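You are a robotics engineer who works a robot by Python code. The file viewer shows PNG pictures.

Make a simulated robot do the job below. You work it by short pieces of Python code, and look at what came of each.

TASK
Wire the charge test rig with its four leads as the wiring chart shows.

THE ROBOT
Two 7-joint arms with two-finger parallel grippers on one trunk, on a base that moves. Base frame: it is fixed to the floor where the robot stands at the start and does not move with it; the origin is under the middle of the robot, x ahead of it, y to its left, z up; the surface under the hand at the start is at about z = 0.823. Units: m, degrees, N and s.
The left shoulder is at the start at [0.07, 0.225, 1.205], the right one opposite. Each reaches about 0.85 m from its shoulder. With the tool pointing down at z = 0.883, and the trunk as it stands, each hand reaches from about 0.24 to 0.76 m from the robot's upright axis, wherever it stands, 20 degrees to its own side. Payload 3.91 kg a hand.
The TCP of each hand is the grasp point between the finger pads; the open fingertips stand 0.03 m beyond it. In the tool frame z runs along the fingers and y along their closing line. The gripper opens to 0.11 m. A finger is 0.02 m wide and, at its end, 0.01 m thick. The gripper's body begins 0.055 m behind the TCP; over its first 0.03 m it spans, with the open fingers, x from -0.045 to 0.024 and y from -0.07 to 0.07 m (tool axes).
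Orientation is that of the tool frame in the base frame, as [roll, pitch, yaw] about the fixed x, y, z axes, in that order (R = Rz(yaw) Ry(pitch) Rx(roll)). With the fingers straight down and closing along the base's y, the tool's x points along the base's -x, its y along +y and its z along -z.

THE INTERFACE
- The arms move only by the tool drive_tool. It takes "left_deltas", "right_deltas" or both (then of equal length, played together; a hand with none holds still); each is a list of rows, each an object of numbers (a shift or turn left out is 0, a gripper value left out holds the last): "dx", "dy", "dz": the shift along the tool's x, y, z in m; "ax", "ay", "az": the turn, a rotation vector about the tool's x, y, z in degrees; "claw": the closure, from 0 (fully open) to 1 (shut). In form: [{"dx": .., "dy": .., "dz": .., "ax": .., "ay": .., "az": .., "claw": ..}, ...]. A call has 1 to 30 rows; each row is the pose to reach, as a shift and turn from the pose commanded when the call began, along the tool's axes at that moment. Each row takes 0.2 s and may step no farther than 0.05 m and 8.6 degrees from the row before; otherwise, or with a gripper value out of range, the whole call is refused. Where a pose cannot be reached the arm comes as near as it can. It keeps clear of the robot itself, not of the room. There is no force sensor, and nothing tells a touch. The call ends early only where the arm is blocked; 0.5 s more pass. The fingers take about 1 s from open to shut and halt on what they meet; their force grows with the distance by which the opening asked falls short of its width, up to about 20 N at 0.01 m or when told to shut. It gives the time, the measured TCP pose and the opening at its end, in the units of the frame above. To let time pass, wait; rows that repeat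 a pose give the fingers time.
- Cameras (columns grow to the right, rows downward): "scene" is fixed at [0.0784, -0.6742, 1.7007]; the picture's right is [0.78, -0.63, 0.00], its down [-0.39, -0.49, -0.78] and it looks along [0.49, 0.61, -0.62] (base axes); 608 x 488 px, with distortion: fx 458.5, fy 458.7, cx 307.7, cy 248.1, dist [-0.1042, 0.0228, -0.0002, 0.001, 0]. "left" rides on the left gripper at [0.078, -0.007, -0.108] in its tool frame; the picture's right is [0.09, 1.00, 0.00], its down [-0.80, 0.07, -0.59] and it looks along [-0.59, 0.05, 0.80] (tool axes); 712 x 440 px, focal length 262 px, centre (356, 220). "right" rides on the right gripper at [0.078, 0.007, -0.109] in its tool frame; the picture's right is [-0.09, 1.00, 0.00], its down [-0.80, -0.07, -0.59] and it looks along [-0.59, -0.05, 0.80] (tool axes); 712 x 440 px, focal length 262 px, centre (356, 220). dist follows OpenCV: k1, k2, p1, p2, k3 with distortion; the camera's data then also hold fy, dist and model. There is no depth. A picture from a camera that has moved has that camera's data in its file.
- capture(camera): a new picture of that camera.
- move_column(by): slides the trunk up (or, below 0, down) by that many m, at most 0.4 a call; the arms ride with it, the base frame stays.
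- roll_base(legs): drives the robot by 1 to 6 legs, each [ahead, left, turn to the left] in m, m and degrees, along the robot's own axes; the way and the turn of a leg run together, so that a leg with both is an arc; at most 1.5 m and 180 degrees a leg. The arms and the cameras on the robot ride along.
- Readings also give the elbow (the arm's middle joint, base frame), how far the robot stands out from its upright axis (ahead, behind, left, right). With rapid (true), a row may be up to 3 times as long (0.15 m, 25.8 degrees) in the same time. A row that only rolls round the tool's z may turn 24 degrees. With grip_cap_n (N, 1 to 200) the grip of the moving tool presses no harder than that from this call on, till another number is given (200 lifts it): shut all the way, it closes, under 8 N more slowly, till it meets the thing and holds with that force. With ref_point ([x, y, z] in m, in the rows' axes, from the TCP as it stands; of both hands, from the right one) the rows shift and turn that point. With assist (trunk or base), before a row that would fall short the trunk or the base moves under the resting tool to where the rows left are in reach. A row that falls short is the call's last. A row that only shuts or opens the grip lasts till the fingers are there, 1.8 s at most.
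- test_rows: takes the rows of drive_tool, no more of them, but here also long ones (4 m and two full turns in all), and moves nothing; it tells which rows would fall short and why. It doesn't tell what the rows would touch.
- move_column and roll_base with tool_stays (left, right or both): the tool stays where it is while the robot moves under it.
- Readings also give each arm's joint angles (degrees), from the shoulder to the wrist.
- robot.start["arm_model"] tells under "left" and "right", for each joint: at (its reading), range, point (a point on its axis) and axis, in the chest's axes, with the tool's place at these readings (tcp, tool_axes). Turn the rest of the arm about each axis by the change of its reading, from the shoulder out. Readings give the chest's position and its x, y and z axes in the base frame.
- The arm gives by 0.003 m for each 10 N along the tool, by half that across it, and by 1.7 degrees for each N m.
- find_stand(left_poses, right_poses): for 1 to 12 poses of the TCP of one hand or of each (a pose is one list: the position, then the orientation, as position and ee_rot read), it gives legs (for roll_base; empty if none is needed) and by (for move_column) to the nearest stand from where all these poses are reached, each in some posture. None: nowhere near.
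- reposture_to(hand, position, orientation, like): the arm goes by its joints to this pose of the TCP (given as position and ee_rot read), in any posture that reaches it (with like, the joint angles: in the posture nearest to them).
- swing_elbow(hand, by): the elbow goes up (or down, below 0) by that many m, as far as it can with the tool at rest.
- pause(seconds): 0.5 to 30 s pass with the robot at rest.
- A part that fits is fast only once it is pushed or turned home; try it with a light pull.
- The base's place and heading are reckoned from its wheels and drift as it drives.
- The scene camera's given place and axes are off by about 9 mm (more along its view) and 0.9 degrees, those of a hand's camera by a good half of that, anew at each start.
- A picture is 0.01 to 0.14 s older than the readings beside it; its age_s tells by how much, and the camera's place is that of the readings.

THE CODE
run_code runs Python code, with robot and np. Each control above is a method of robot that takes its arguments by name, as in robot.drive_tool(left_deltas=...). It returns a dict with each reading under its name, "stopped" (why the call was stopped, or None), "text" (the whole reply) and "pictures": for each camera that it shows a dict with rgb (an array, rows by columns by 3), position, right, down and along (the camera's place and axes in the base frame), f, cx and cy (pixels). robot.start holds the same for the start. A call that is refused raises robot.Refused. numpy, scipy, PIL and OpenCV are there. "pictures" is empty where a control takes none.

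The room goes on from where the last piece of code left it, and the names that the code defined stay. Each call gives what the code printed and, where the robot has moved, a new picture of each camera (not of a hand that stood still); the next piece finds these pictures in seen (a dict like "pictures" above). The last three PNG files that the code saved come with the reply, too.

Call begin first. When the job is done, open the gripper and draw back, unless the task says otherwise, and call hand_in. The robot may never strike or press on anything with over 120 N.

Request:
begin()

```text
The code runs in /workdir/runs/start0.
time_s: 0.0
left_position: [0.3961, 0.3337, 1.1832]
left_ee_rot: [-179.9, -0.1, 179.9]
left_opening: 0.11
left_joint angles: [-5.0, 137.2, 23.9, 110.1, -83.9, 48.9, 125.5]
left_elbow: [0.1062, 0.4214, 1.4298]
right_position: [0.3708, -0.0547, 1.0774]
right_ee_rot: [-179.9, 0.0, 180.0]
right_opening: 0.1097
right_joint angles: [143.4, 21.8, -117.9, 121.1, -59.1, 38.9, -172.1]
right_elbow: [0.2455, -0.3205, 1.4253]
trunk travel left (down, up): [-0.7, 0.24]
robot x, y, heading: [0.0004, 0.0019, -0.3]
stands out: [0.448, 0.265, 0.505, 0.389]
chest position: [0.0036, 0.0013, 1.2043]
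chest axes: [[1.0, 0.0, -0.0031], [0.0, 1.0, -0.0011], [0.0031, 0.0011, 1.0]]
at 0 s; pictures: scene, right, left
```

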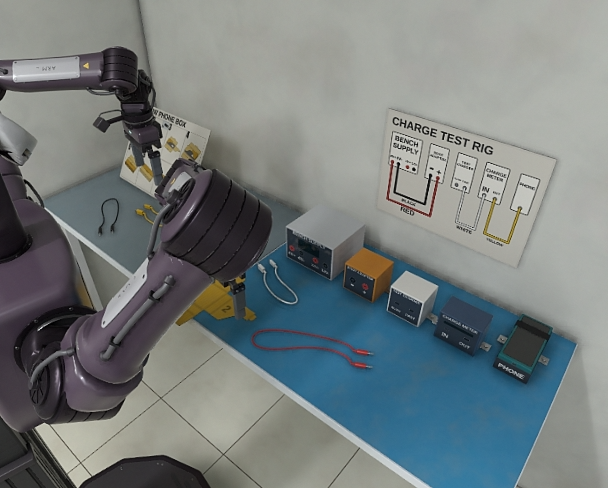

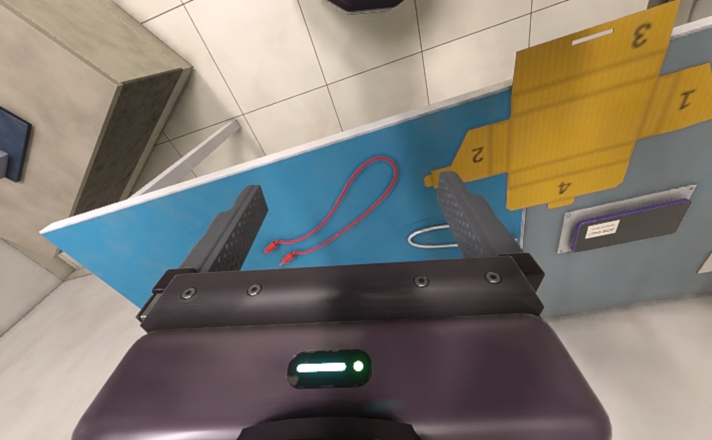

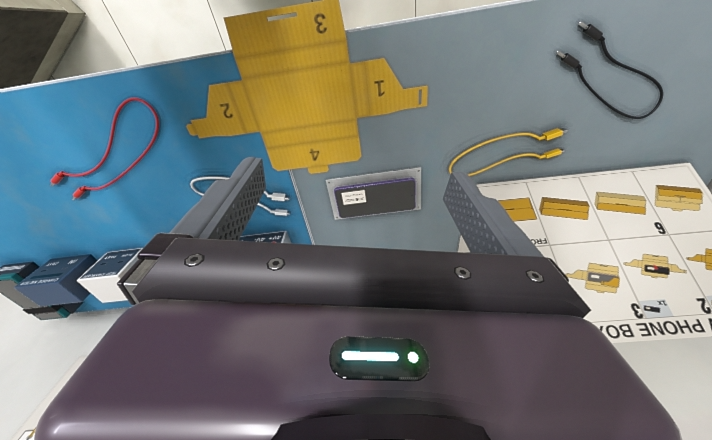

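```python
import cv2, json
from PIL import Image
print(robot.start.keys())
print(robot.start['text'])
print(json.dumps(robot.start['arm_model'],default=str))
P=robot.start['pictures']
for k,v in P.items():
    print(k,{a:b for a,b in v.items() if a!='rgb'})
def crop(img,x0,y0,x1,y1,s,name):
    im=Image.fromarray(img[y0:y1,x0:x1]).resize((int((x1-x0)*s),int((y1-y0)*s)),Image.BICUBIC); im.save(name)
crop(P['scene']['rgb'],370,100,570,280,5,'a.png')
crop(P['scene']['rgb'],240,190,580,400,3.5,'b.png')
```

```text
dict_keys(['stopped', 'text', 'time_s', 'left_position', 'left_ee_rot', 'left_opening', 'left_joint angles', 'left_elbow', 'right_position', 'right_ee_rot', 'right_opening', 'right_joint angles', 'right_elbow', 'trunk travel left (down, up)', 'robot x, y, heading', 'stands out', 'chest position', 'chest axes', 'pictures', 'arm_model'])
time_s: 0.0
left_position: [0.3961, 0.3337, 1.1832]
left_ee_rot: [-179.9, -0.1, 179.9]
left_opening: 0.11
left_joint angles: [-5.0, 137.2, 23.9, 110.1, -83.9, 48.9, 125.5]
left_elbow: [0.1062, 0.4214, 1.4298]
right_position: [0.3708, -0.0547, 1.0774]
right_ee_rot: [-179.9, 0.0, 180.0]
right_opening: 0.1097
right_joint angles: [143.4, 21.8, -117.9, 121.1, -59.1, 38.9, -172.1]
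right_elbow: [0.2455, -0.3205, 1.4253]
trunk travel left (down, up): [-0.7, 0.24]
robot x, y, heading: [0.0004, 0.0019, -0.3]
stands out: [0.448, 0.265, 0.505, 0.389]
chest position: [0.0036, 0.0013, 1.2043]
chest axes: [[1.0, 0.0, -0.0031], [0.0, 1.0, -0.0011], [0.0031, 0.0011, 1.0]]
{"left": {"at": [-4.98, 137.24, 23.88, 110.07, -83.89, 48.88, 125.48], "range": [[-66.0, 170.0], [-23.0, 147.0], [-147.0, 147.0], [2.0, 144.0], [-84.0, 84.0], [-115.0, 115.0], [-172.0, 172.0]], "point": [[0.0662, 0.1537, 0.0006], [0.0662, 0.2237, 0.0006], [0.0717, 0.2848, 0.0665], [0.1033, 0.4212, 0.2243], [0.355, 0.286, 0.2205], [0.388, 0.332, 0.1714], [0.3883, 0.3321, 0.1164]], "axis": [[0.0, -1.0, -0.0011], [0.9965, 0.0001, -0.0836], [-0.0614, -0.6782, -0.7323], [0.3515, 0.672, -0.6518], [-0.3783, -0.5349, -0.7555], [-0.8141, 0.5807, -0.0036], [-0.0049, -0.0007, 1.0]], "slides": [false, false, false, false, false, false, false], "tcp": [0.3889, 0.3321, -0.0186], "tool_axes": [[-1.0, 0.0003, -0.0049], [0.0003, 1.0, 0.0007], [0.0049, 0.0007, -1.0]]}, "right": {"at": [143.4, 21.75, -117.93, 121.14, -59.07, 38.9, -172.09], "range": [[-66.0, 170.0], [-23.0, 147.0], [-147.0, 147.0], [2.0, 144.0], [-84.0, 84.0], [-115.0, 115.0], [-172.0, 172.0]], "point": [[0.0662, -0.1563, 0.0002], [0.0662, -0.2263, 0.0002], [0.1158, -0.2597, 0.0674], [0.2431, -0.3213, 0.224], [0.3165, -0.0642, 0.1232], [0.3635, -0.0577, 0.0651], [0.3638, -0.0576, 0.0101]], "axis": [[0.0, -1.0, -0.0011], [0.8047, 0.0006, -0.5937], [0.5515, -0.3714, 0.747], [-0.6079, 0.4344, 0.6647], [0.7674, 0.1065, 0.6322], [-0.1376, 0.9905, 0.0002], [0.0055, 0.001, -1.0]], "slides": [false, false, false, false, false, false, false], "tcp": [0.3645, -0.0575, -0.1249], "tool_axes": [[-1.0, 0.0, -0.0055], [0.0, 1.0, 0.001], [0.0055, 0.001, -1.0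]]}}
scene {'position': array([ 0.0784, -0.6742,  1.7007]), 'right': array([ 0.7799, -0.626 ,  0.    ]), 'down': array([-0.3895, -0.4852, -0.7828]), 'along': array([ 0.49  ,  0.6105, -0.6222]), 'f': 458.5, 'cx': 307.7, 'cy': 248.1, 'fy': 458.7, 'dist': array([-0.1042,  0.0228, -0.0002,  0.001 ,  0.    ]), 'model': 'radial', 'age_s': 0.024}
right {'position': array([ 0.293 , -0.0479,  1.1871]), 'right': array([ 0.0868,  0.9962, -0.0023]), 'down': array([ 0.802 , -0.0685,  0.5934]), 'along': array([ 0.591 , -0.0534, -0.8049]), 'f': 262.5, 'cx': 356.0, 'cy': 220.0, 'age_s': 0.023}
left {'position': array([0.3189, 0.3286, 1.2917]), 'right': array([-0.0863,  0.9962, -0.001 ]), 'down': array([0.8023, 0.0701, 0.5928]), 'along': array([ 0.5906,  0.0504, -0.8054]), 'f': 262.5, 'cx': 356.0, 'cy': 220.0, 'age_s': 0.048}
at 0 s; pictures: a.png, b.png
```

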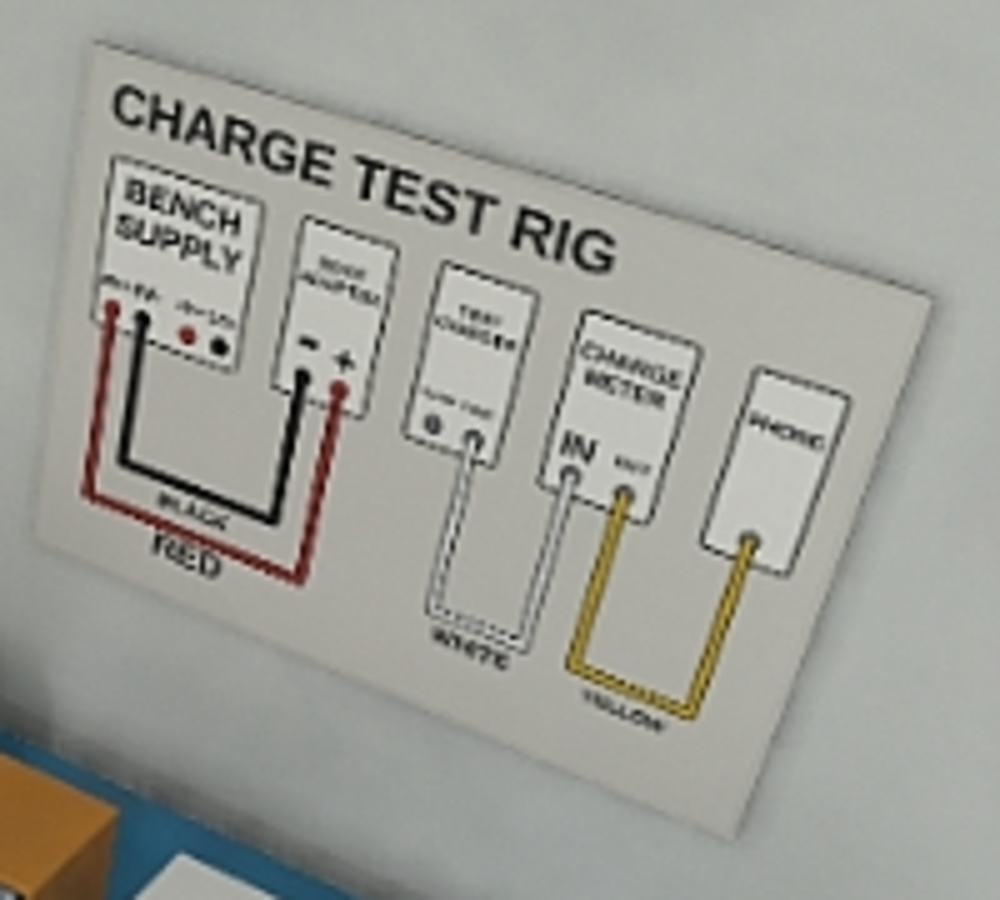

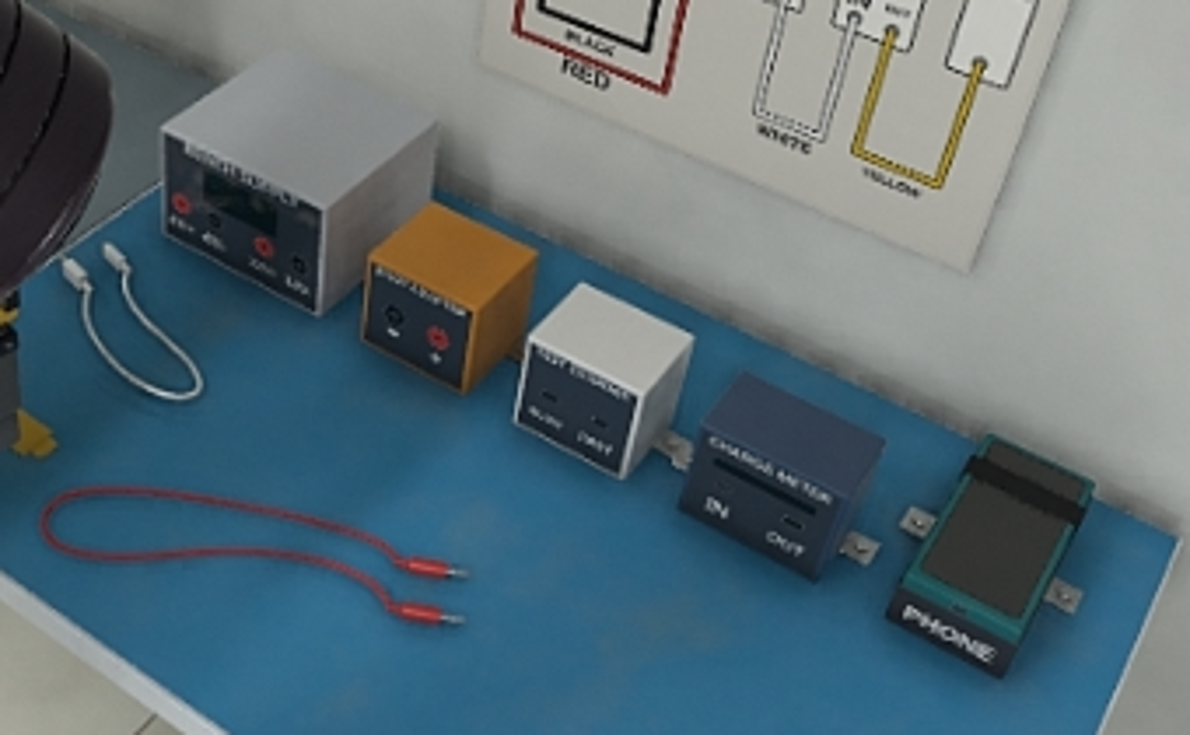

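```python
from scipy.spatial.transform import Rotation as Rot
def ray(c,u,v):
    if 'dist' in c and c.get('dist') is not None:
        K=np.array([[c['f'],0,c['cx']],[0,c.get('fy',c['f']),c['cy']],[0,0,1]])
        p=cv2.undistortPoints(np.array([[[u,v]]],float),K,np.array(c['dist']))[0,0]
        x,y=p
    else:
        x,y=(u-c['cx'])/c['f'],(v-c['cy'])/c['f']
    d=x*np.array(c['right'])+y*np.array(c['down'])+np.array(c['along'])
    return np.array(c['position']),d/np.linalg.norm(d)
def onz(c,u,v,z=0.823):
    o,d=ray(c,u,v); return o+d*(z-o[2])/d[2]
def proj(c,p):
    q=np.array(p)-np.array(c['position'])
    x,y,z=q@c['right'],q@c['down'],q@c['along']
    if 'dist' in c and c.get('dist') is not None:
        K=np.array([[c['f'],0,c['cx']],[0,c.get('fy',c['f']),c['cy']],[0,0,1]])
        return cv2.projectPoints(np.array([[x,y,z]]),np.zeros(3),np.zeros(3),K,np.array(c['dist']))[0][0,0]
    return np.array([c['cx']+c['f']*x/z,c['cy']+c['f']*y/z])
def tri(obs):
    A=np.zeros((3,3));b=np.zeros(3)
    for c,u,v in obs:
        o,d=ray(c,u,v);M=np.eye(3)-np.outer(d,d);A+=M;b+=M@o
    p=np.linalg.solve(A,b)
    return p,[np.round(proj(c,p)-[u,v],1) for c,u,v in obs]
np.set_printoptions(precision=4,suppress=True,linewidth=150)
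S=P['scene']
def sb(x,y): return (240+x/3.5,190+y/3.5)
for n,(x,y) in dict(sup_bl=(163,235),sup_br=(320,315),ad_bl=(363,343),ad_br=(465,393),ch_bl=(515,422),ch_br=(622,480),me_bl=(680,510),me_br=(818,580),ph_bl=(886,615),ph_br=(1003,678),red1=(430,568),red2=(420,612),redloop=(45,520),wh1=(75,272),wh2=(115,258),whloop=(190,395),tbl_br=(1180,540)).items():
    print(n,onz(S,*sb(x,y)))
for n,(x,y) in dict(tbl_f1=(193,322),tbl_f2=(415,485),tbl_r=(517,487),blk1=(101,233),blk2=(112,230),blkloop=(113,199),y1=(138,212),y2=(146,207)).items():
    print(n,onz(S,x,y))
L=P['left']
for n,(x,y) in dict(blk1=(568,60),blk2=(590,32),blkloop=(650,115),y1=(553,134),y2=(552,154),yloop=(450,170),w1=(280,197),w2=(280,212),wl=(192,185),r1=(60,178),r2=(80,192),rl=(140,98),edge1=(0,90),edge2=(640,15)).items():
    print(n,onz(L,x,y))
```

```text
sup_bl [0.6928 0.1927 0.823 ]
sup_br [0.7312 0.0318 0.823 ]
ad_bl [ 0.7362 -0.0144  0.823 ]
ad_br [ 0.7597 -0.1049  0.823 ]
ch_bl [ 0.7673 -0.1505  0.823 ]
ch_br [ 0.7856 -0.2405  0.823 ]
me_bl [ 0.7961 -0.286   0.823 ]
me_br [ 0.8207 -0.3883  0.823 ]
ph_bl [ 0.8318 -0.4365  0.823 ]
ph_br [ 0.8481 -0.5173  0.823 ]
red1 [ 0.621 -0.21   0.823]
red2 [ 0.5899 -0.2326  0.823 ]
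redloop [ 0.4383 -0.0086  0.823 ]
wh1 [0.6064 0.1998 0.823 ]
wh2 [0.643  0.1936 0.823 ]
whloop [0.5941 0.0257 0.823 ]
tbl_br [ 1.0539 -0.5389  0.823 ]
tbl_f1 [0.3471 0.1335 0.823 ]
tbl_f2 [ 0.4753 -0.5054  0.823 ]
tbl_r [ 0.6218 -0.6364  0.823 ]
blk1 [0.2896 0.6744 0.823 ]
blk2 [0.3248 0.6672 0.823 ]
blkloop [0.396  0.8552 0.823 ]
y1 [0.4356 0.7134 0.823 ]
y2 [0.4706 0.7254 0.823 ]
blk1 [0.3317 0.6547 0.823 ]
blk2 [0.2957 0.6668 0.823 ]
blkloop [0.3966 0.8397 0.823 ]
y1 [0.4421 0.6917 0.823 ]
y2 [0.4781 0.7097 0.823 ]
yloop [0.5265 0.5295 0.823 ]
w1 [0.6171 0.1951 0.823 ]
w2 [0.6555 0.1919 0.823 ]
wl [0.604  0.0203 0.823 ]
r1 [ 0.6106 -0.2366  0.823 ]
r2 [ 0.6408 -0.2141  0.823 ]
rl [ 0.4442 -0.0194  0.823 ]
edge1 [ 0.4514 -0.2416  0.823 ]
edge2 [0.2711 0.7249 0.823 ]
at 0 s; pictures: none, as the robot has not moved
```

```python
ST={'r':robot.start}
def upd(r):
    ST['r']=r; return r
def pose(h):
    r=ST['r']; return np.array(r[h+'_position'],float),Rot.from_euler('xyz',r[h+'_ee_rot'],degrees=True).as_matrix()
def eul(R): return Rot.from_matrix(R).as_euler('xyz',degrees=True)
R0=np.diag([-1.,1,-1])
def Rz(a): return Rot.from_euler('z',a,degrees=True).as_matrix()
def Ry(a): return Rot.from_euler('y',a,degrees=True).as_matrix()
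def Rx(a): return Rot.from_euler('x',a,degrees=True).as_matrix()
def RT(yaw,tilt,roll=0):
    # fingers tilt forward (toward heading yaw) by tilt from straight down; roll about heading
    return Rz(yaw)@Rx(roll)@Ry(-tilt)@R0
CMD={h:pose(h) for h in('left','right')}
def mkrows(h,wps,step=0.03,astep=6,claw=None):
    p0,Ra=CMD[h]; rows=[]; pp,Rp=p0,Ra
    for p,R in wps:
        p=np.array(p,float)
        rv=Rot.from_matrix(Rp.T@R).as_rotvec()
        n=max(1,int(np.ceil(max(np.linalg.norm(p-pp)/step,np.degrees(np.linalg.norm(rv))/astep))))
        for i in range(1,n+1):
            q=pp+(p-pp)*i/n; Q=Rp@Rot.from_rotvec(rv*i/n).as_matrix()
            rows.append((q,Q))
        pp,Rp=p,R
    return rows
def todelta(h,rows,claw=None):
    p0,Ra=CMD[h]; out=[]
    for q,Q in rows:
        d=Ra.T@(q-p0); a=np.degrees(Rot.from_matrix(Ra.T@Q).as_rotvec())
        row=dict(dx=float(d[0]),dy=float(d[1]),dz=float(d[2]),ax=float(a[0]),ay=float(a[1]),az=float(a[2]))
        if claw is not None: row['claw']=float(claw)
        out.append(row)
    return out
def test(h,wps):
    rows=todelta(h,[(np.array(p,float),R) for p,R in wps])
    r=robot.test_rows(**{h+'_deltas':rows}); print(r['text']); return r
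test('right',[([0.55,-0.15,1.0],RT(12,35)),([0.62,-0.15,0.92],RT(12,35))])
test('right',[([0.55,-0.15,1.0],RT(12,35)),([0.70,0.15,0.88],RT(12,35))])
test('right',[([0.55,-0.15,1.0],RT(12,35)),([0.80,-0.48,0.88],RT(12,35))])
test('left',[([0.55,0.15,1.0],RT(12,35)),([0.67,0.15,0.88],RT(12,35))])
print([m for m in dir(robot) if not m.startswith('_')])
```

```text
right hand would fall short: row 1, 2 (row 1: joint 3, 7 at its end (1 is at the shoulder); short by 0.137 m and 23.0 degrees; another posture of the arm reaches the last pose; with assist the robot looks for a place from which the rows are in reach)
right hand would fall short: row 1, 2 (row 1: joint 3, 7 at its end (1 is at the shoulder); short by 0.137 m and 23.0 degrees; no clear posture reaches the last pose from here; it does with the base 0.1 m ahead and 0.0 to the left; it does with the tool turned by [21.0, -17.0, 12.0] degrees about the base axes; with assist the robot looks for a place from which the rows are in reach)
right hand would fall short: row 1, 2 (row 1: joint 3, 7 at its end (1 is at the shoulder); short by 0.137 m and 23.0 degrees; no clear posture reaches the last pose from here; it does with the base 0.071 m ahead and -0.071 to the left; with assist the robot looks for a place from which the rows are in reach)
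left hand would fall short: row 1, 2 (row 1: joint 1, 7 at its end (1 is at the shoulder); short by 0.019 m and 3.0 degrees; another posture of the arm reaches the last pose; with assist the robot looks for a place from which the rows are in reach)
['Refused', 'start']
at 0 s; pictures: scene
```

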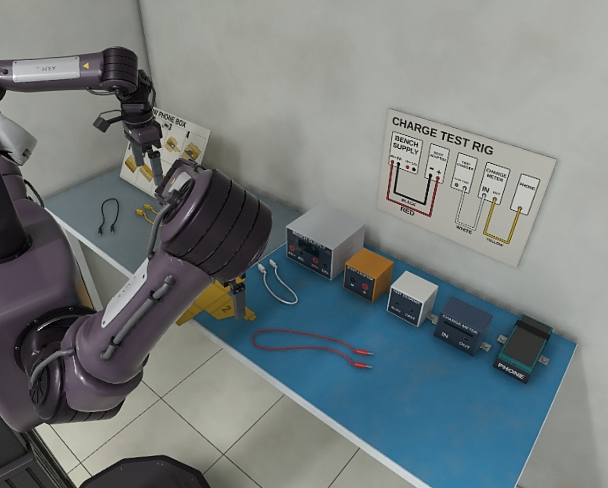

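```python
from scipy.optimize import least_squares
AM=robot.start['arm_model']
def fk(h,q,chest=None,full=False):
    m=AM[h]; T=np.eye(4); pts=[]
    for i in range(7):
        a=np.array(m['axis'][i]);a=a/np.linalg.norm(a);p=np.array(m['point'][i])
        pts.append(T[:3,:3]@p+T[:3,3])
        Ri=Rot.from_rotvec(a*np.radians(q[i]-m['at'][i])).as_matrix()
        Ti=np.eye(4);Ti[:3,:3]=Ri;Ti[:3,3]=p-Ri@p
        T=T@Ti
    p=T[:3,:3]@np.array(m['tcp'])+T[:3,3]; R=T[:3,:3]@np.array(m['tool_axes']).T
    if chest is None: chest=(np.array(ST['r']['chest position']),np.array(ST['r']['chest axes']).T)
    cp,cR=chest
    if full: return cR@p+cp,cR@R,[cR@x+cp for x in pts]
    return cR@p+cp,cR@R
def ik(h,p,R,q0,chest=None,w=0.02):
    rg=np.array(AM[h]['range']);mid=rg.mean(1);half=(rg[:,1]-rg[:,0])/2
    def f(q):
        a,B=fk(h,q,chest)
        return np.r_[(a-p)*100,Rot.from_matrix(B.T@R).as_rotvec()*20,w*((q-mid)/half)**3*5]
    s=least_squares(f,np.clip(q0,rg[:,0]+1,rg[:,1]-1),bounds=(rg[:,0],rg[:,1]),max_nfev=60)
    a,B=fk(h,s.x,chest)
    return s.x,np.linalg.norm(a-p),np.degrees(np.linalg.norm(Rot.from_matrix(B.T@R).as_rotvec())),np.min(np.minimum(s.x-rg[:,0],rg[:,1]-s.x))
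def iks(h,p,R,chest=None,n=14):
    rg=np.array(AM[h]['range']);rs=np.random.RandomState(0);out=[]
    for i in range(n):
        q,e,ea,m=ik(h,np.array(p),R,rs.uniform(rg[:,0],rg[:,1]),chest)
        if e<0.003 and ea<1 and not any(np.abs(q-o[0]).max()<8 for o in out): out.append((q,m))
    out.sort(key=lambda o:-o[1])
    for q,m in out: print('  ',np.round(q),'margin',round(m),'elbow',np.round(fk(h,q,chest,True)[2][3],2))
    return out
for h in('left','right'): print(fk(h,ST['r'][h+'_joint angles'])[0],ST['r'][h+'_position'])
for h,p,R in [('right',[0.55,-0.15,1.0],RT(12,35)),('right',[0.62,-0.2,0.86],RT(12,35)),('right',[0.62,-0.2,0.86],RT(12,0)),('right',[0.62,-0.22,0.86],RT(-60,30)),('left',[0.62,0.2,0.86],RT(12,35)),('left',[0.62,0.2,0.86],RT(90,30))]:
    print(h,p); iks(h,p,R)
```

```text
[0.3923 0.3332 1.1839] [0.3961, 0.3337, 1.1832]
[ 0.368  -0.0563  1.0787] [0.3708, -0.0547, 1.0774]
right [0.55, -0.15, 1.0]
   [100.  49. -98. 113. -64. -21. 138.] margin 20 elbow [ 0.28 -0.44  1.24]
   [ 17.   0. -13. 117.  20. -99. -17.] margin 16 elbow [ 0.18 -0.22  0.92]
   [ 93.  50. -90. 113. -68. -24. 136.] margin 16 elbow [ 0.28 -0.44  1.22]
   [  19.    4.  -18.  116.   35. -100.  -26.] margin 15 elbow [ 0.19 -0.24  0.93]
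right [0.62, -0.2, 0.86]
   [ 52.  46. -61.  89. -51. -35.  95.] margin 33 elbow [ 0.25 -0.43  1.08]
   [ 19.   9.  -0.  90. -46. -68.  37.] margin 32 elbow [ 0.19 -0.27  0.93]
   [ 23.  18.  -8.  89. -54. -62.  53.] margin 30 elbow [ 0.2  -0.32  0.95]
right [0.62, -0.2, 0.86]
   [  93.   18. -119.   52.  -69.   19.  115.] margin 15 elbow [ 0.36 -0.3   1.21]
   [  37.   -1.   -5.   67.    9. -105.  -16.] margin 10 elbow [ 0.27 -0.22  0.98]
   [  38.   -0.   -9.   66.   20. -105.  -25.] margin 10 elbow [ 0.27 -0.22  0.98]
   [  95.  -22.  124.   53.   66.   23. -137.] margin 1 elbow [ 0.35 -0.13  1.22]
right [0.62, -0.22, 0.86]
   [ 35.  16. -34.  78.   3. -98.  81.] margin 17 elbow [ 0.25 -0.29  0.98]
   [ 36.  16. -38.  77.  18. -98.  69.] margin 17 elbow [ 0.25 -0.3   0.98]
   [  98.   11. -131.   65.  -69.   -4. -154.] margin 15 elbow [ 0.37 -0.27  1.23]
left [0.62, 0.2, 0.86]
   [ 25.  22. -22.  91. -37. -73.  70.] margin 42 elbow [0.2  0.33 0.96]
   [ 34.  29. -32.  88. -53. -67.  95.] margin 31 elbow [0.23 0.36 0.99]
   [ 55.  39. -63.  87. -59. -51. 123.] margin 25 elbow [0.28 0.4  1.07]
   [ 18.   0. -15.  91.  39. -73. -13.] margin 23 elbow [0.18 0.22 0.93]
left [0.62, 0.2, 0.86]
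   [  46.    8.  -42.   59.   21. -108.   93.] margin 7 elbow [0.3  0.25 1.01]
   [  49.    7.  -50.   54.   42. -109.   76.] margin 6 elbow [0.31 0.25 1.02]
   [  90.   -9. -146.   33.  -79.   24. -138.] margin 1 elbow [0.36 0.17 1.19]
at 0 s; pictures: none, as the robot has not moved
```

```python
def show(r):
    print('stopped:',r['stopped'])
    for h in('left','right'):
        print(h,r[h+'_position'],r[h+'_ee_rot'],r[h+'_opening'],r[h+'_joint angles'])
def repost(h,p,R,q0):
    q,e,ea,m=ik(h,np.array(p,float),R,np.array(q0,float)); print('ik',np.round(q),round(e,4),round(m))
    r=upd(robot.reposture_to(hand=h,position=[float(x) for x in p],orientation=[float(x) for x in eul(R)],like=[float(x) for x in q]))
    CMD[h]=(np.array(p,float),R); return r
r=repost('right',[0.52,-0.2,1.08],RT(12,50),[35,35,-30,105,-40,-60,65]); print(r['text'])
```

```text
ik [ 78.  68. -63. 129. -69. -29. 129.] 0.0 15
time_s: 7.0
left_position: [0.3965, 0.3329, 1.1833]
left_ee_rot: [-179.9, -0.1, 179.9]
left_opening: 0.11
left_joint angles: [-5.0, 137.2, 23.8, 110.1, -83.8, 48.9, 125.5]
left_elbow: [0.1078, 0.4233, 1.4296]
right_position: [0.5201, -0.198, 1.0801]
right_ee_rot: [179.8, 50.0, -168.3]
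right_opening: 0.1097
right_joint angles: [76.4, 67.9, -61.2, 129.8, -69.3, -29.6, 129.9]
right_elbow: [0.1937, -0.4969, 1.1861]
trunk travel left (down, up): [-0.7, 0.24]
robot x, y, heading: [0.0004, 0.0019, -0.3]
stands out: [0.562, 0.265, 0.503, 0.569]
chest position: [0.003, -0.0003, 1.2046]
chest axes: [[1.0, 0.0, -0.0031], [0.0, 1.0, 0.0], [0.0031, 0.0, 1.0]]
at 7 s; pictures: scene, right
```

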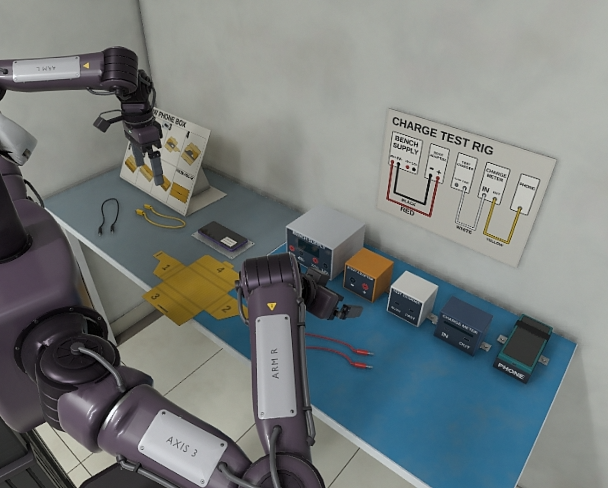

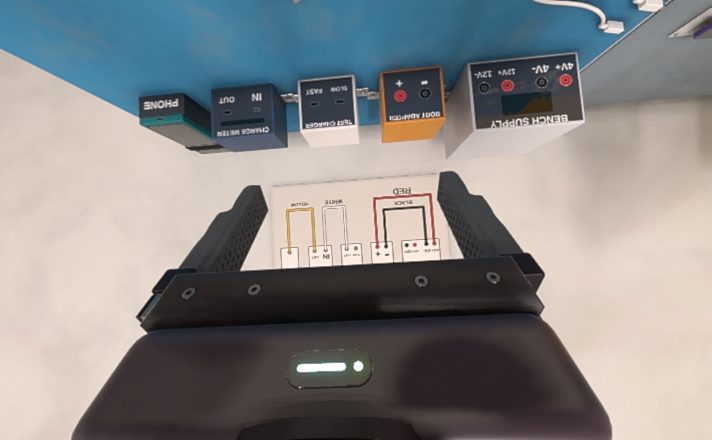

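```python
LOG=[]  # (hand, pose p, R, picture, tag)
def snap(h,tag=''):
    r=robot.capture(camera=h); c=r['pictures'][h]
    if h!='scene':
        if h+'_position' in r: upd(r)
        p,R=pose(h); c=dict(c); c['tp']=p; c['tR']=R; c['hand']=h
    c['tag']=tag; LOG.append(c); c['id']=len(LOG)-1
    return c
def go(h,wps,step=0.03,astep=6,claw=None,quiet=False,**kw):
    rows=mkrows(h,wps,step,astep)
    r=None
    while rows:
        part,rows=rows[:30],rows[30:]
        r=upd(robot.drive_tool(**{h+'_deltas':todelta(h,part,claw)},**kw))
        CMD[h]=part[-1]
        p,R=pose(h); e=np.linalg.norm(p-CMD[h][0]); ea=np.degrees(np.linalg.norm(Rot.from_matrix(R.T@CMD[h][1]).as_rotvec()))
        if r['stopped'] or e>0.006 or ea>2:
            print('!! stopped',r['stopped'],'err',e,ea); print(r['text']); 
            if r['stopped']: CMD[h]=(p,R)
            break
    if not quiet: print(h,'at',p,np.round(eul(R),1),'err mm',np.round((p-CMD[h][0])*1000,1),round(ea,2),'open',r[h+'_opening'],'q',r[h+'_joint angles'])
    return r
def view(c,name,box=None,s=2,rot=True,grid=0,marks=()):
    img=c['rgb']; H,W=img.shape[:2]
    x0,y0,x1,y1=box or (0,0,W,H)
    x0=int(max(0,x0));y0=int(max(0,y0));x1=int(min(W,x1));y1=int(min(H,y1))
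    im=cv2.resize(np.ascontiguousarray(img[y0:y1,x0:x1]),None,fx=s,fy=s,interpolation=cv2.INTER_CUBIC)
    if rot: im=np.ascontiguousarray(im[::-1,::-1])
    def T(u,v):
        a,b=(u-x0+.5)*s-.5,(v-y0+.5)*s-.5
        if rot: a,b=im.shape[1]-1-a,im.shape[0]-1-b
        return int(round(a)),int(round(b))
    if grid:
        for u in range(int(np.ceil(x0/grid))*grid,x1,grid):
            a,_=T(u,y0); cv2.line(im,(a,0),(a,8),(255,255,0),1); cv2.putText(im,str(u),(a-12,20),0,0.4,(255,255,0),1)
        for v in range(int(np.ceil(y0/grid))*grid,y1,grid):
            _,b=T(x0,v); cv2.line(im,(0,b),(8,b),(255,255,0),1); cv2.putText(im,str(v),(10,b+4),0,0.4,(255,255,0),1)
    for m in marks:
        cv2.drawMarker(im,T(m[0],m[1]),m[2] if len(m)>2 else (0,255,0),cv2.MARKER_CROSS,9,1)
    Image.fromarray(im).save(name)
c0=snap('right','rig far')
test('right',[([0.70,-0.2,1.12],RT(12,70))])
go('right',[([0.70,-0.2,1.12],RT(12,70))])
c=snap('right','chart'); view(c,'a.png',(160,0,560,270),3)
```

```text
every row is in reach
right at [ 0.6997 -0.1991  1.122 ] [-179.8   69.8 -167.7] err mm [-0.3  0.9  2. ] 0.24 open 0.1097 q [70.9, 54.5, -62.9, 100.0, -31.2, -33.0, 92.2]
at 9 s; pictures: scene, right, a.png
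```

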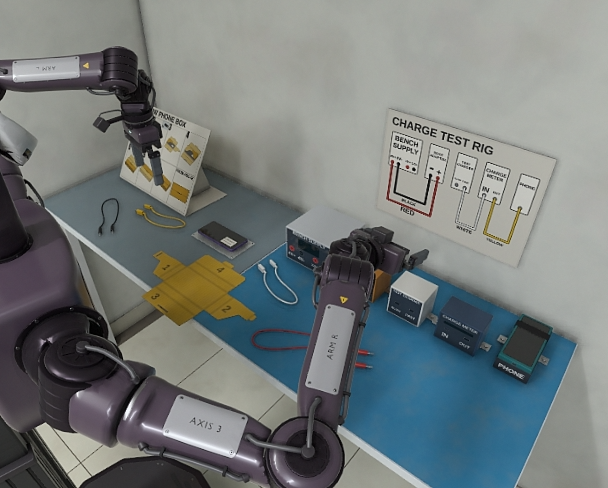

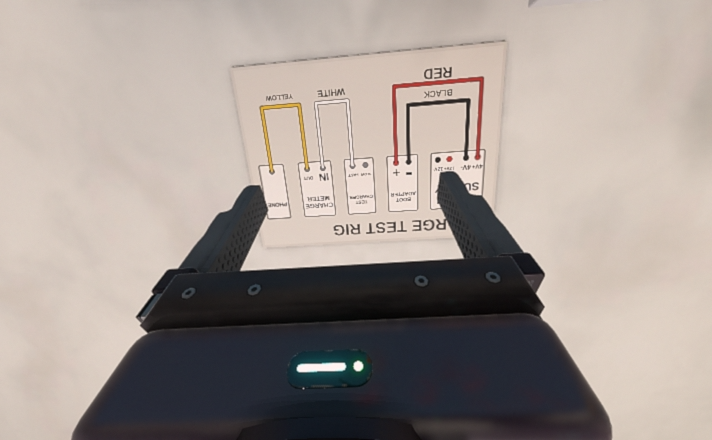

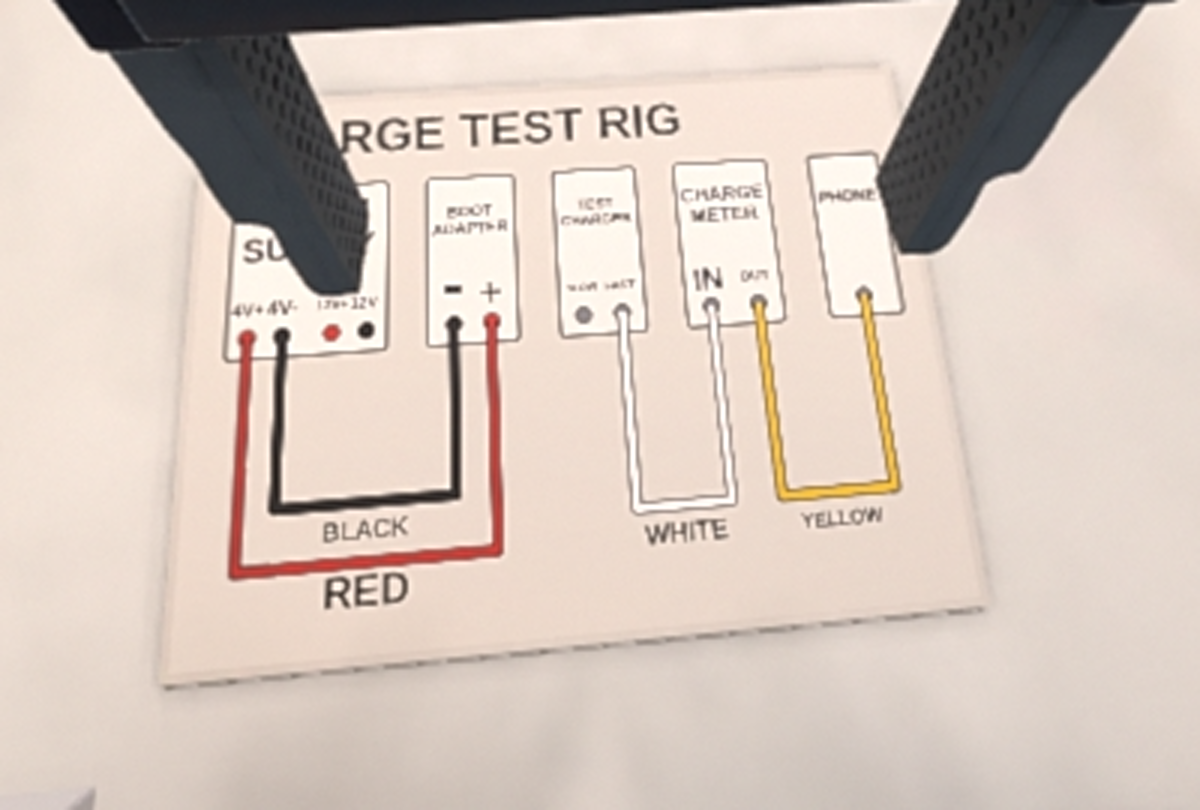

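```python
test('right',[([0.62,-0.2,1.0],RT(12,40)),([0.68,-0.3,0.92],RT(12,35))])
go('right',[([0.62,-0.2,1.0],RT(12,40)),([0.70,-0.30,0.92],RT(12,35))])
c=snap('right','usb'); view(c,'a.png',(100,0,612,270),2.5,grid=20)
go('right',[([0.66,-0.05,0.93],RT(12,35))])
c=snap('right','ban'); view(c,'b.png',(100,0,612,270),2.5,grid=20)
```

```text
every row is in reach
right at [ 0.7002 -0.3005  0.9197] [ 179.6   35.  -167.9] err mm [ 0.2 -0.5 -0.3] 0.46 open 0.1097 q [70.8, 47.3, -69.5, 69.6, -54.6, -15.9, 88.1]
right at [ 0.6601 -0.0517  0.9291] [-180.    35.1 -168. ] err mm [ 0.1 -1.7 -0.9] 0.1 open 0.1097 q [72.2, 23.2, -71.5, 76.9, -63.1, -37.7, 113.6]
at 14 s; pictures: scene, right, a.png, b.png
```

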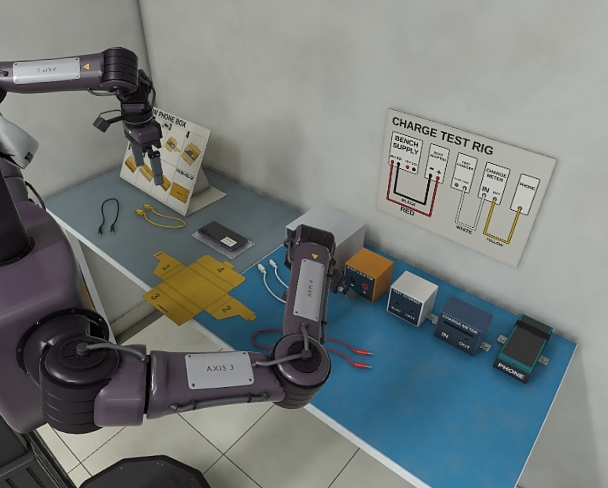

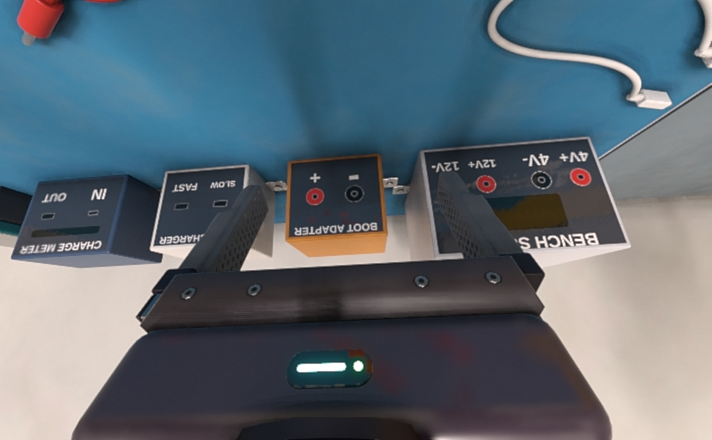

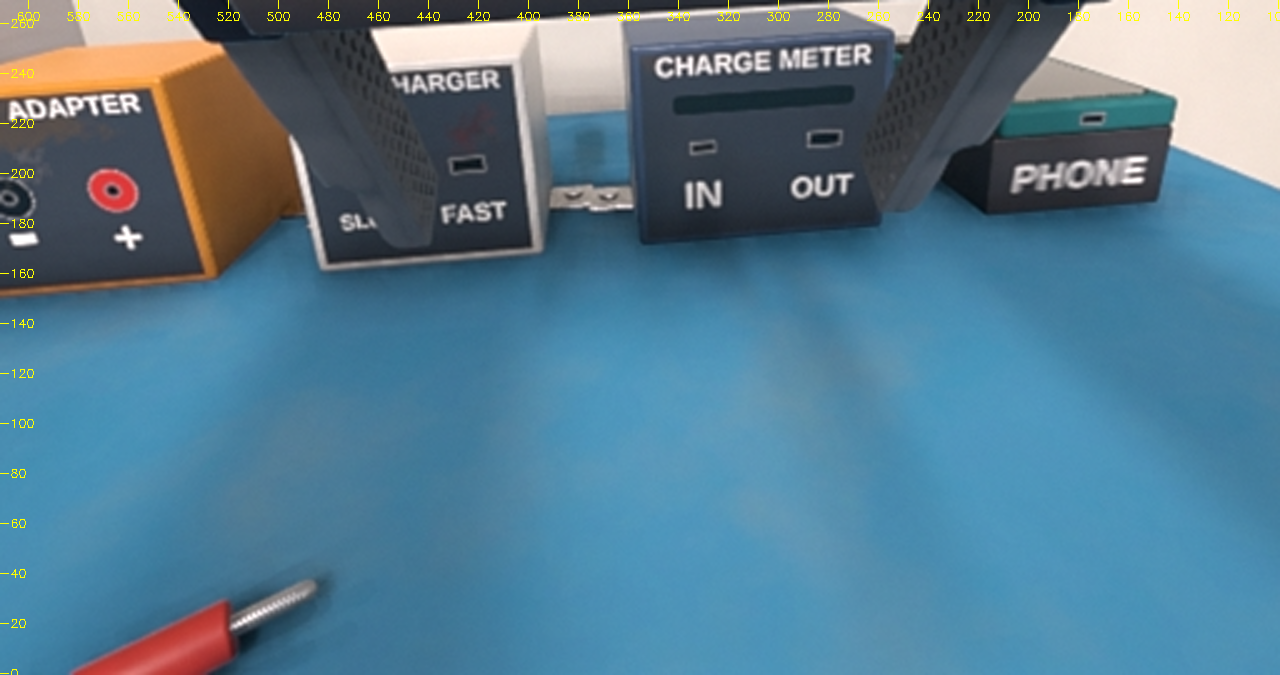

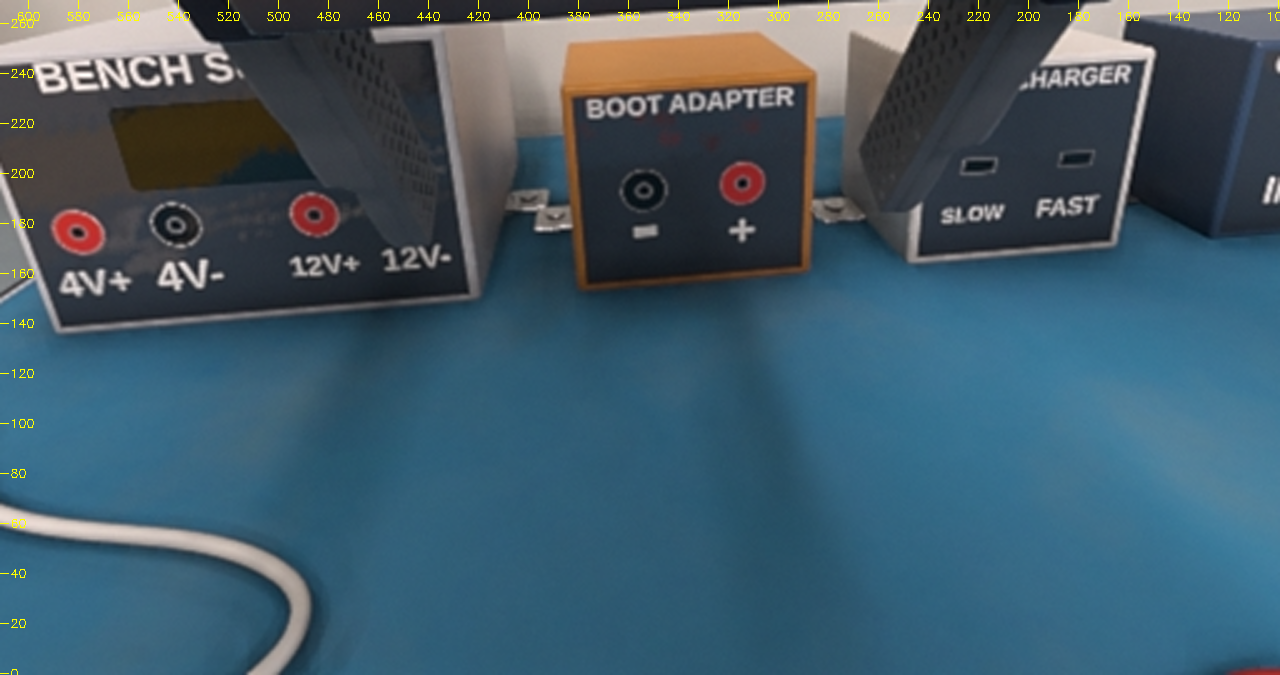

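```python
views=[([0.66,-0.12,0.93],RT(-10,30)),([0.68,-0.20,0.92],RT(35,30)),([0.66,-0.15,0.95],RT(12,45,20)),([0.68,-0.15,0.95],RT(12,25,-20)),([0.72,-0.17,0.96],RT(12,10)),([0.62,-0.17,1.0],RT(12,30))]
for p,R in views:
    q,e,ea,m=ik('right',np.array(p),R,np.array(ST['r']['right_joint angles'])); print(np.round(q),round(e,4),round(m))
test('right',views)
```

```text
[ 80.  23. -80.  71. -74. -35. 140.] 0.0 10
[ 82.  39. -86.  68. -57.  -2.  82.] 0.0 27
[ 54.  44. -53.  90. -48. -22. 103.] 0.0 36
[  97.   18. -106.   66.  -70.  -18.  121.] 0.0 14
[ 100.   -1. -142.   27.  -58.   46.  120.] 0.0 5
[ 101.   42. -100.   93.  -64.  -11.  128.] 0.0 20
every row is in reach
at 14 s; pictures: scene
```

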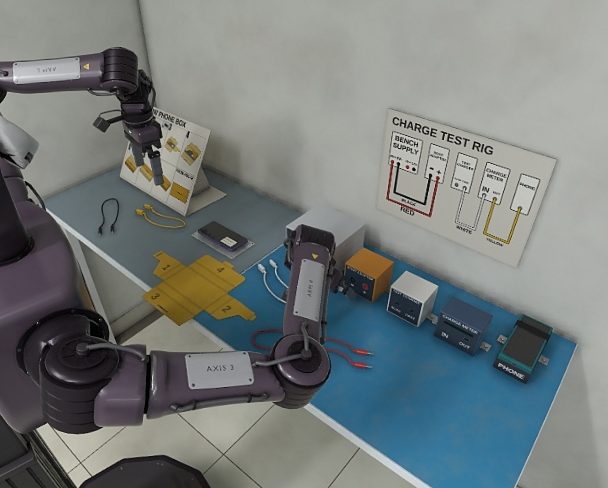

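```python
views[4]=([0.69,-0.17,0.97],RT(12,15))
cs=[]
for p,R in views:
    go('right',[(p,R)]); robot.pause(seconds=0.5); cs.append(snap('right','cal'))
def sheet(cs,name,box=(0,0,712,280),ncol=2,s=1):
    ims=[cv2.resize(np.ascontiguousarray(c['rgb'][box[1]:box[3],box[0]:box[2]][::-1,::-1]),None,fx=s,fy=s,interpolation=cv2.INTER_CUBIC) for c in cs]
    while len(ims)%ncol: ims.append(ims[0]*0)
    Image.fromarray(np.vstack([np.hstack(ims[i:i+ncol]) for i in range(0,len(ims),ncol)])).save(name)
sheet(cs,'a.png')
for c in LOG:
    print(c['id'],c['tR'].T@(c['position']-c['tp']),c['tR'].T@c['along'],c['tR'].T@c['right'],c['f'],c['age_s'])
```

```text
right at [ 0.6611 -0.1191  0.9292] [-179.9   30.3  170.1] err mm [ 1.1  0.9 -0.8] 0.32 open 0.1097 q [72.2, 22.5, -66.5, 71.3, -77.5, -44.7, 134.5]
right at [ 0.6829 -0.2007  0.92  ] [-180.    29.8 -145. ] err mm [ 2.9 -0.7  0. ] 0.2 open 0.1097 q [72.5, 37.8, -67.8, 66.7, -64.4, -11.0, 74.4]
right at [ 0.6591 -0.1507  0.9505] [152.8  41.3 173.1] err mm [-0.9 -0.7  0.5] 0.34 open 0.1097 q [57.4, 46.0, -57.5, 90.7, -46.0, -20.6, 106.0]
right at [ 0.6795 -0.1497  0.9503] [-158.    23.3 -158.6] err mm [-0.5  0.3  0.3] 0.33 open 0.1097 q [78.4, 19.6, -71.1, 63.0, -81.3, -44.9, 107.0]
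right at [ 0.6898 -0.1706  0.9705] [ 179.9   15.2 -167.7] err mm [-0.2 -0.6  0.5] 0.39 open 0.1097 q [86.9, 18.9, -74.3, 44.5, -82.8, -15.7, 100.1]
right at [ 0.6195 -0.1693  1.0012] [-179.9   29.9 -168.2] err mm [-0.5  0.7  1.2] 0.28 open 0.1097 q [88.4, 42.8, -81.1, 92.2, -73.1, -18.7, 123.3]
0 [ 0.0779  0.0046 -0.1089] [-0.5918 -0.0496  0.8047] [-0.0871  0.9962 -0.0025] 262.5 0.014
1 [ 0.0772  0.0074 -0.1076] [-0.5913 -0.0545  0.8046] [-0.0872  0.9962  0.0033] 262.5 0.043
2 [ 0.0784  0.0076 -0.1085] [-0.5939 -0.0542  0.8027] [-0.0882  0.9961  0.0019] 262.5 0.029
3 [ 0.0768  0.0091 -0.1094] [-0.5917 -0.0509  0.8045] [-0.0875  0.9962 -0.0014] 262.5 0.032
4 [ 0.0777  0.0068 -0.109 ] [-0.5928 -0.0506  0.8038] [-0.0865  0.9962 -0.0011] 262.5 0.045
5 [ 0.0778  0.0091 -0.1092] [-0.5926 -0.0553  0.8036] [-0.0896  0.996   0.0025] 262.5 0.014
6 [ 0.0776  0.0066 -0.1068] [-0.5923 -0.0474  0.8043] [-0.0849  0.9964 -0.0037] 262.5 0.034
7 [ 0.0769  0.0084 -0.1079] [-0.592  -0.0526  0.8042] [-0.0886  0.996  -0.    ] 262.5 0.037
8 [ 0.0775  0.0065 -0.1078] [-0.5927 -0.0528  0.8037] [-0.0878  0.9961  0.0007] 262.5 0.04
9 [ 0.076   0.0074 -0.1073] [-0.5914 -0.0525  0.8048] [-0.0872  0.9962  0.001 ] 262.5 0.022
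at 29 s; pictures: scene, right, a.png
```

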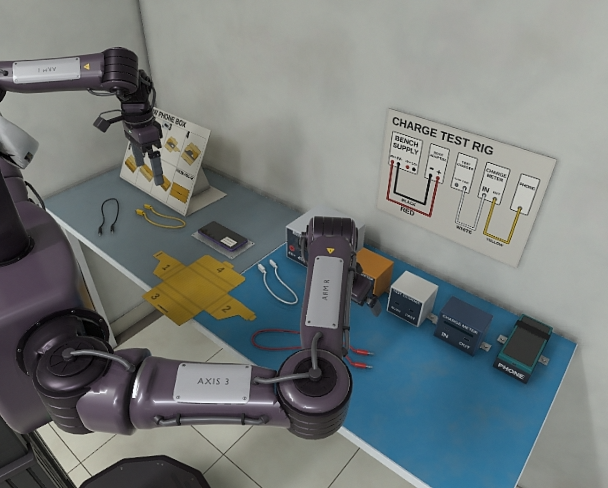

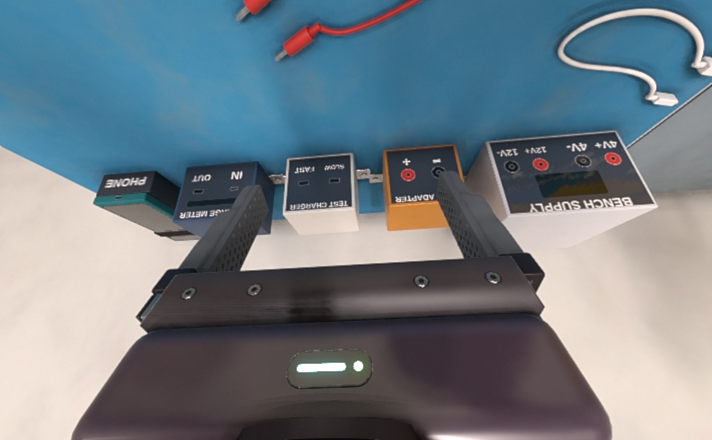

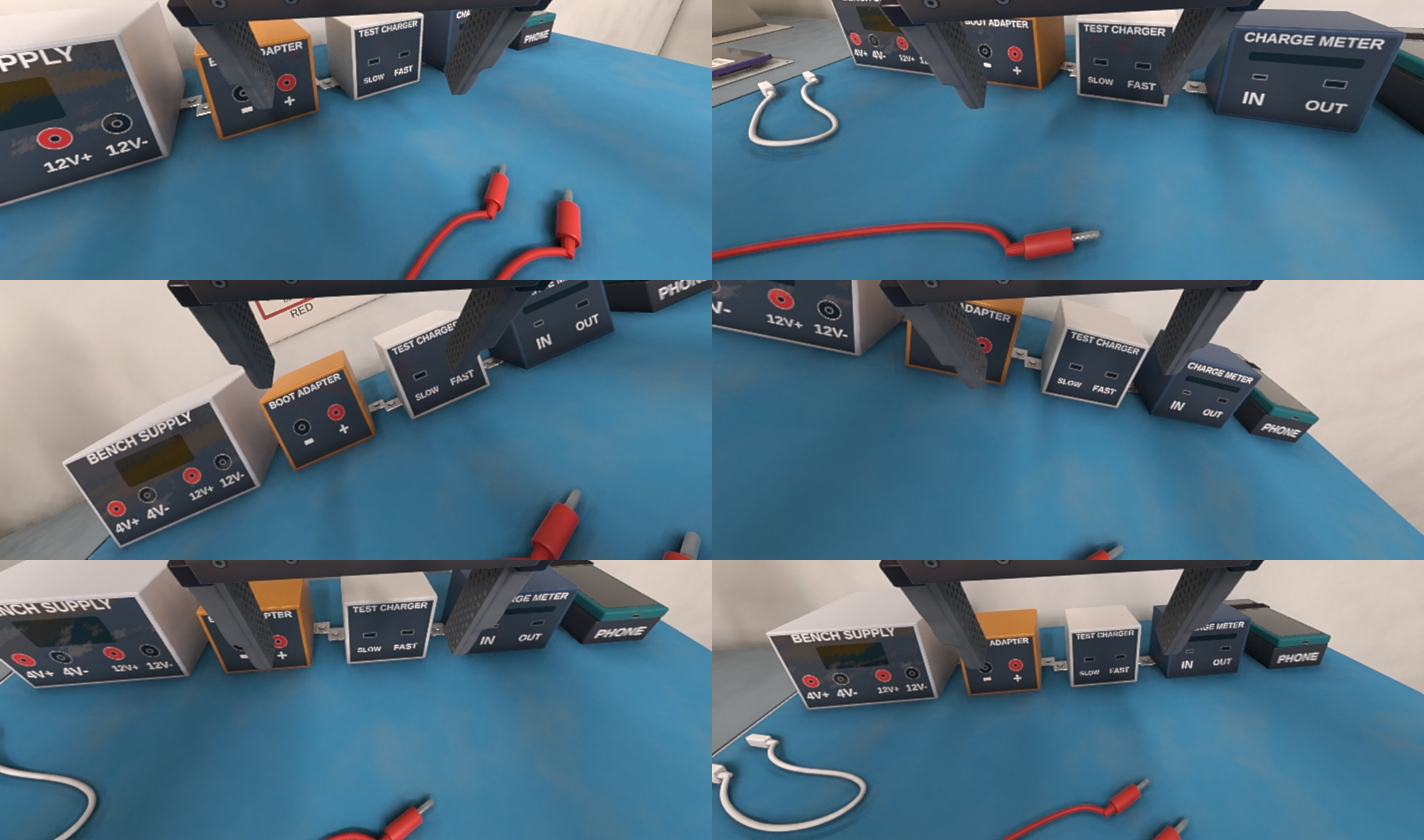

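```python
for c,(p,R) in zip(cs,views):
    Rc=np.c_[c['right'],c['down'],c['along']]
    print(c['id'],np.round(R.T@(c['position']-p)*1000,2),np.round(Rot.from_matrix(R.T@Rc).as_euler('xyz',degrees=True),2),'| tcp err',np.round((c['tp']-p)*1000,1))
r=robot.capture(camera='right'); print(r['text']); print(r['pictures']['right']['position'].tolist(),r['pictures']['right']['along'].tolist())
r=robot.pause(seconds=0.5); print(r['right_position'],r['right_ee_rot'])
r=robot.pause(seconds=0.5); print(r['right_position'],r['right_ee_rot'])
```

```text
4 [  77.83    7.89 -107.41] [-36.81   0.04  94.88] | tcp err [ 1.1  0.9 -0.8]
5 [  75.72    6.87 -108.5 ] [-36.33  -0.16  95.14] | tcp err [ 2.9 -0.7  0. ]
6 [  77.34    6.59 -108.41] [-36.17   0.14  95.04] | tcp err [-0.9 -0.7  0.5]
7 [  77.17    8.17 -108.43] [-36.49   0.02  94.76] | tcp err [-0.5  0.3  0.3]
8 [  78.06    5.21 -108.09] [-36.7    0.15  94.75] | tcp err [-0.2 -0.6  0.5]
9 [  75.51    8.78 -108.6 ] [-36.33  -0.26  95.18] | tcp err [-0.5  0.7  1.2]
taken
[0.5011, -0.1863, 1.0563] [0.9055, 0.1341, -0.4028]
[0.6196, -0.1691, 1.0019] [-179.9, 29.9, -168.2]
[0.6196, -0.1691, 1.0019] [-179.9, 29.9, -168.2]
at 30 s; pictures: scene
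```

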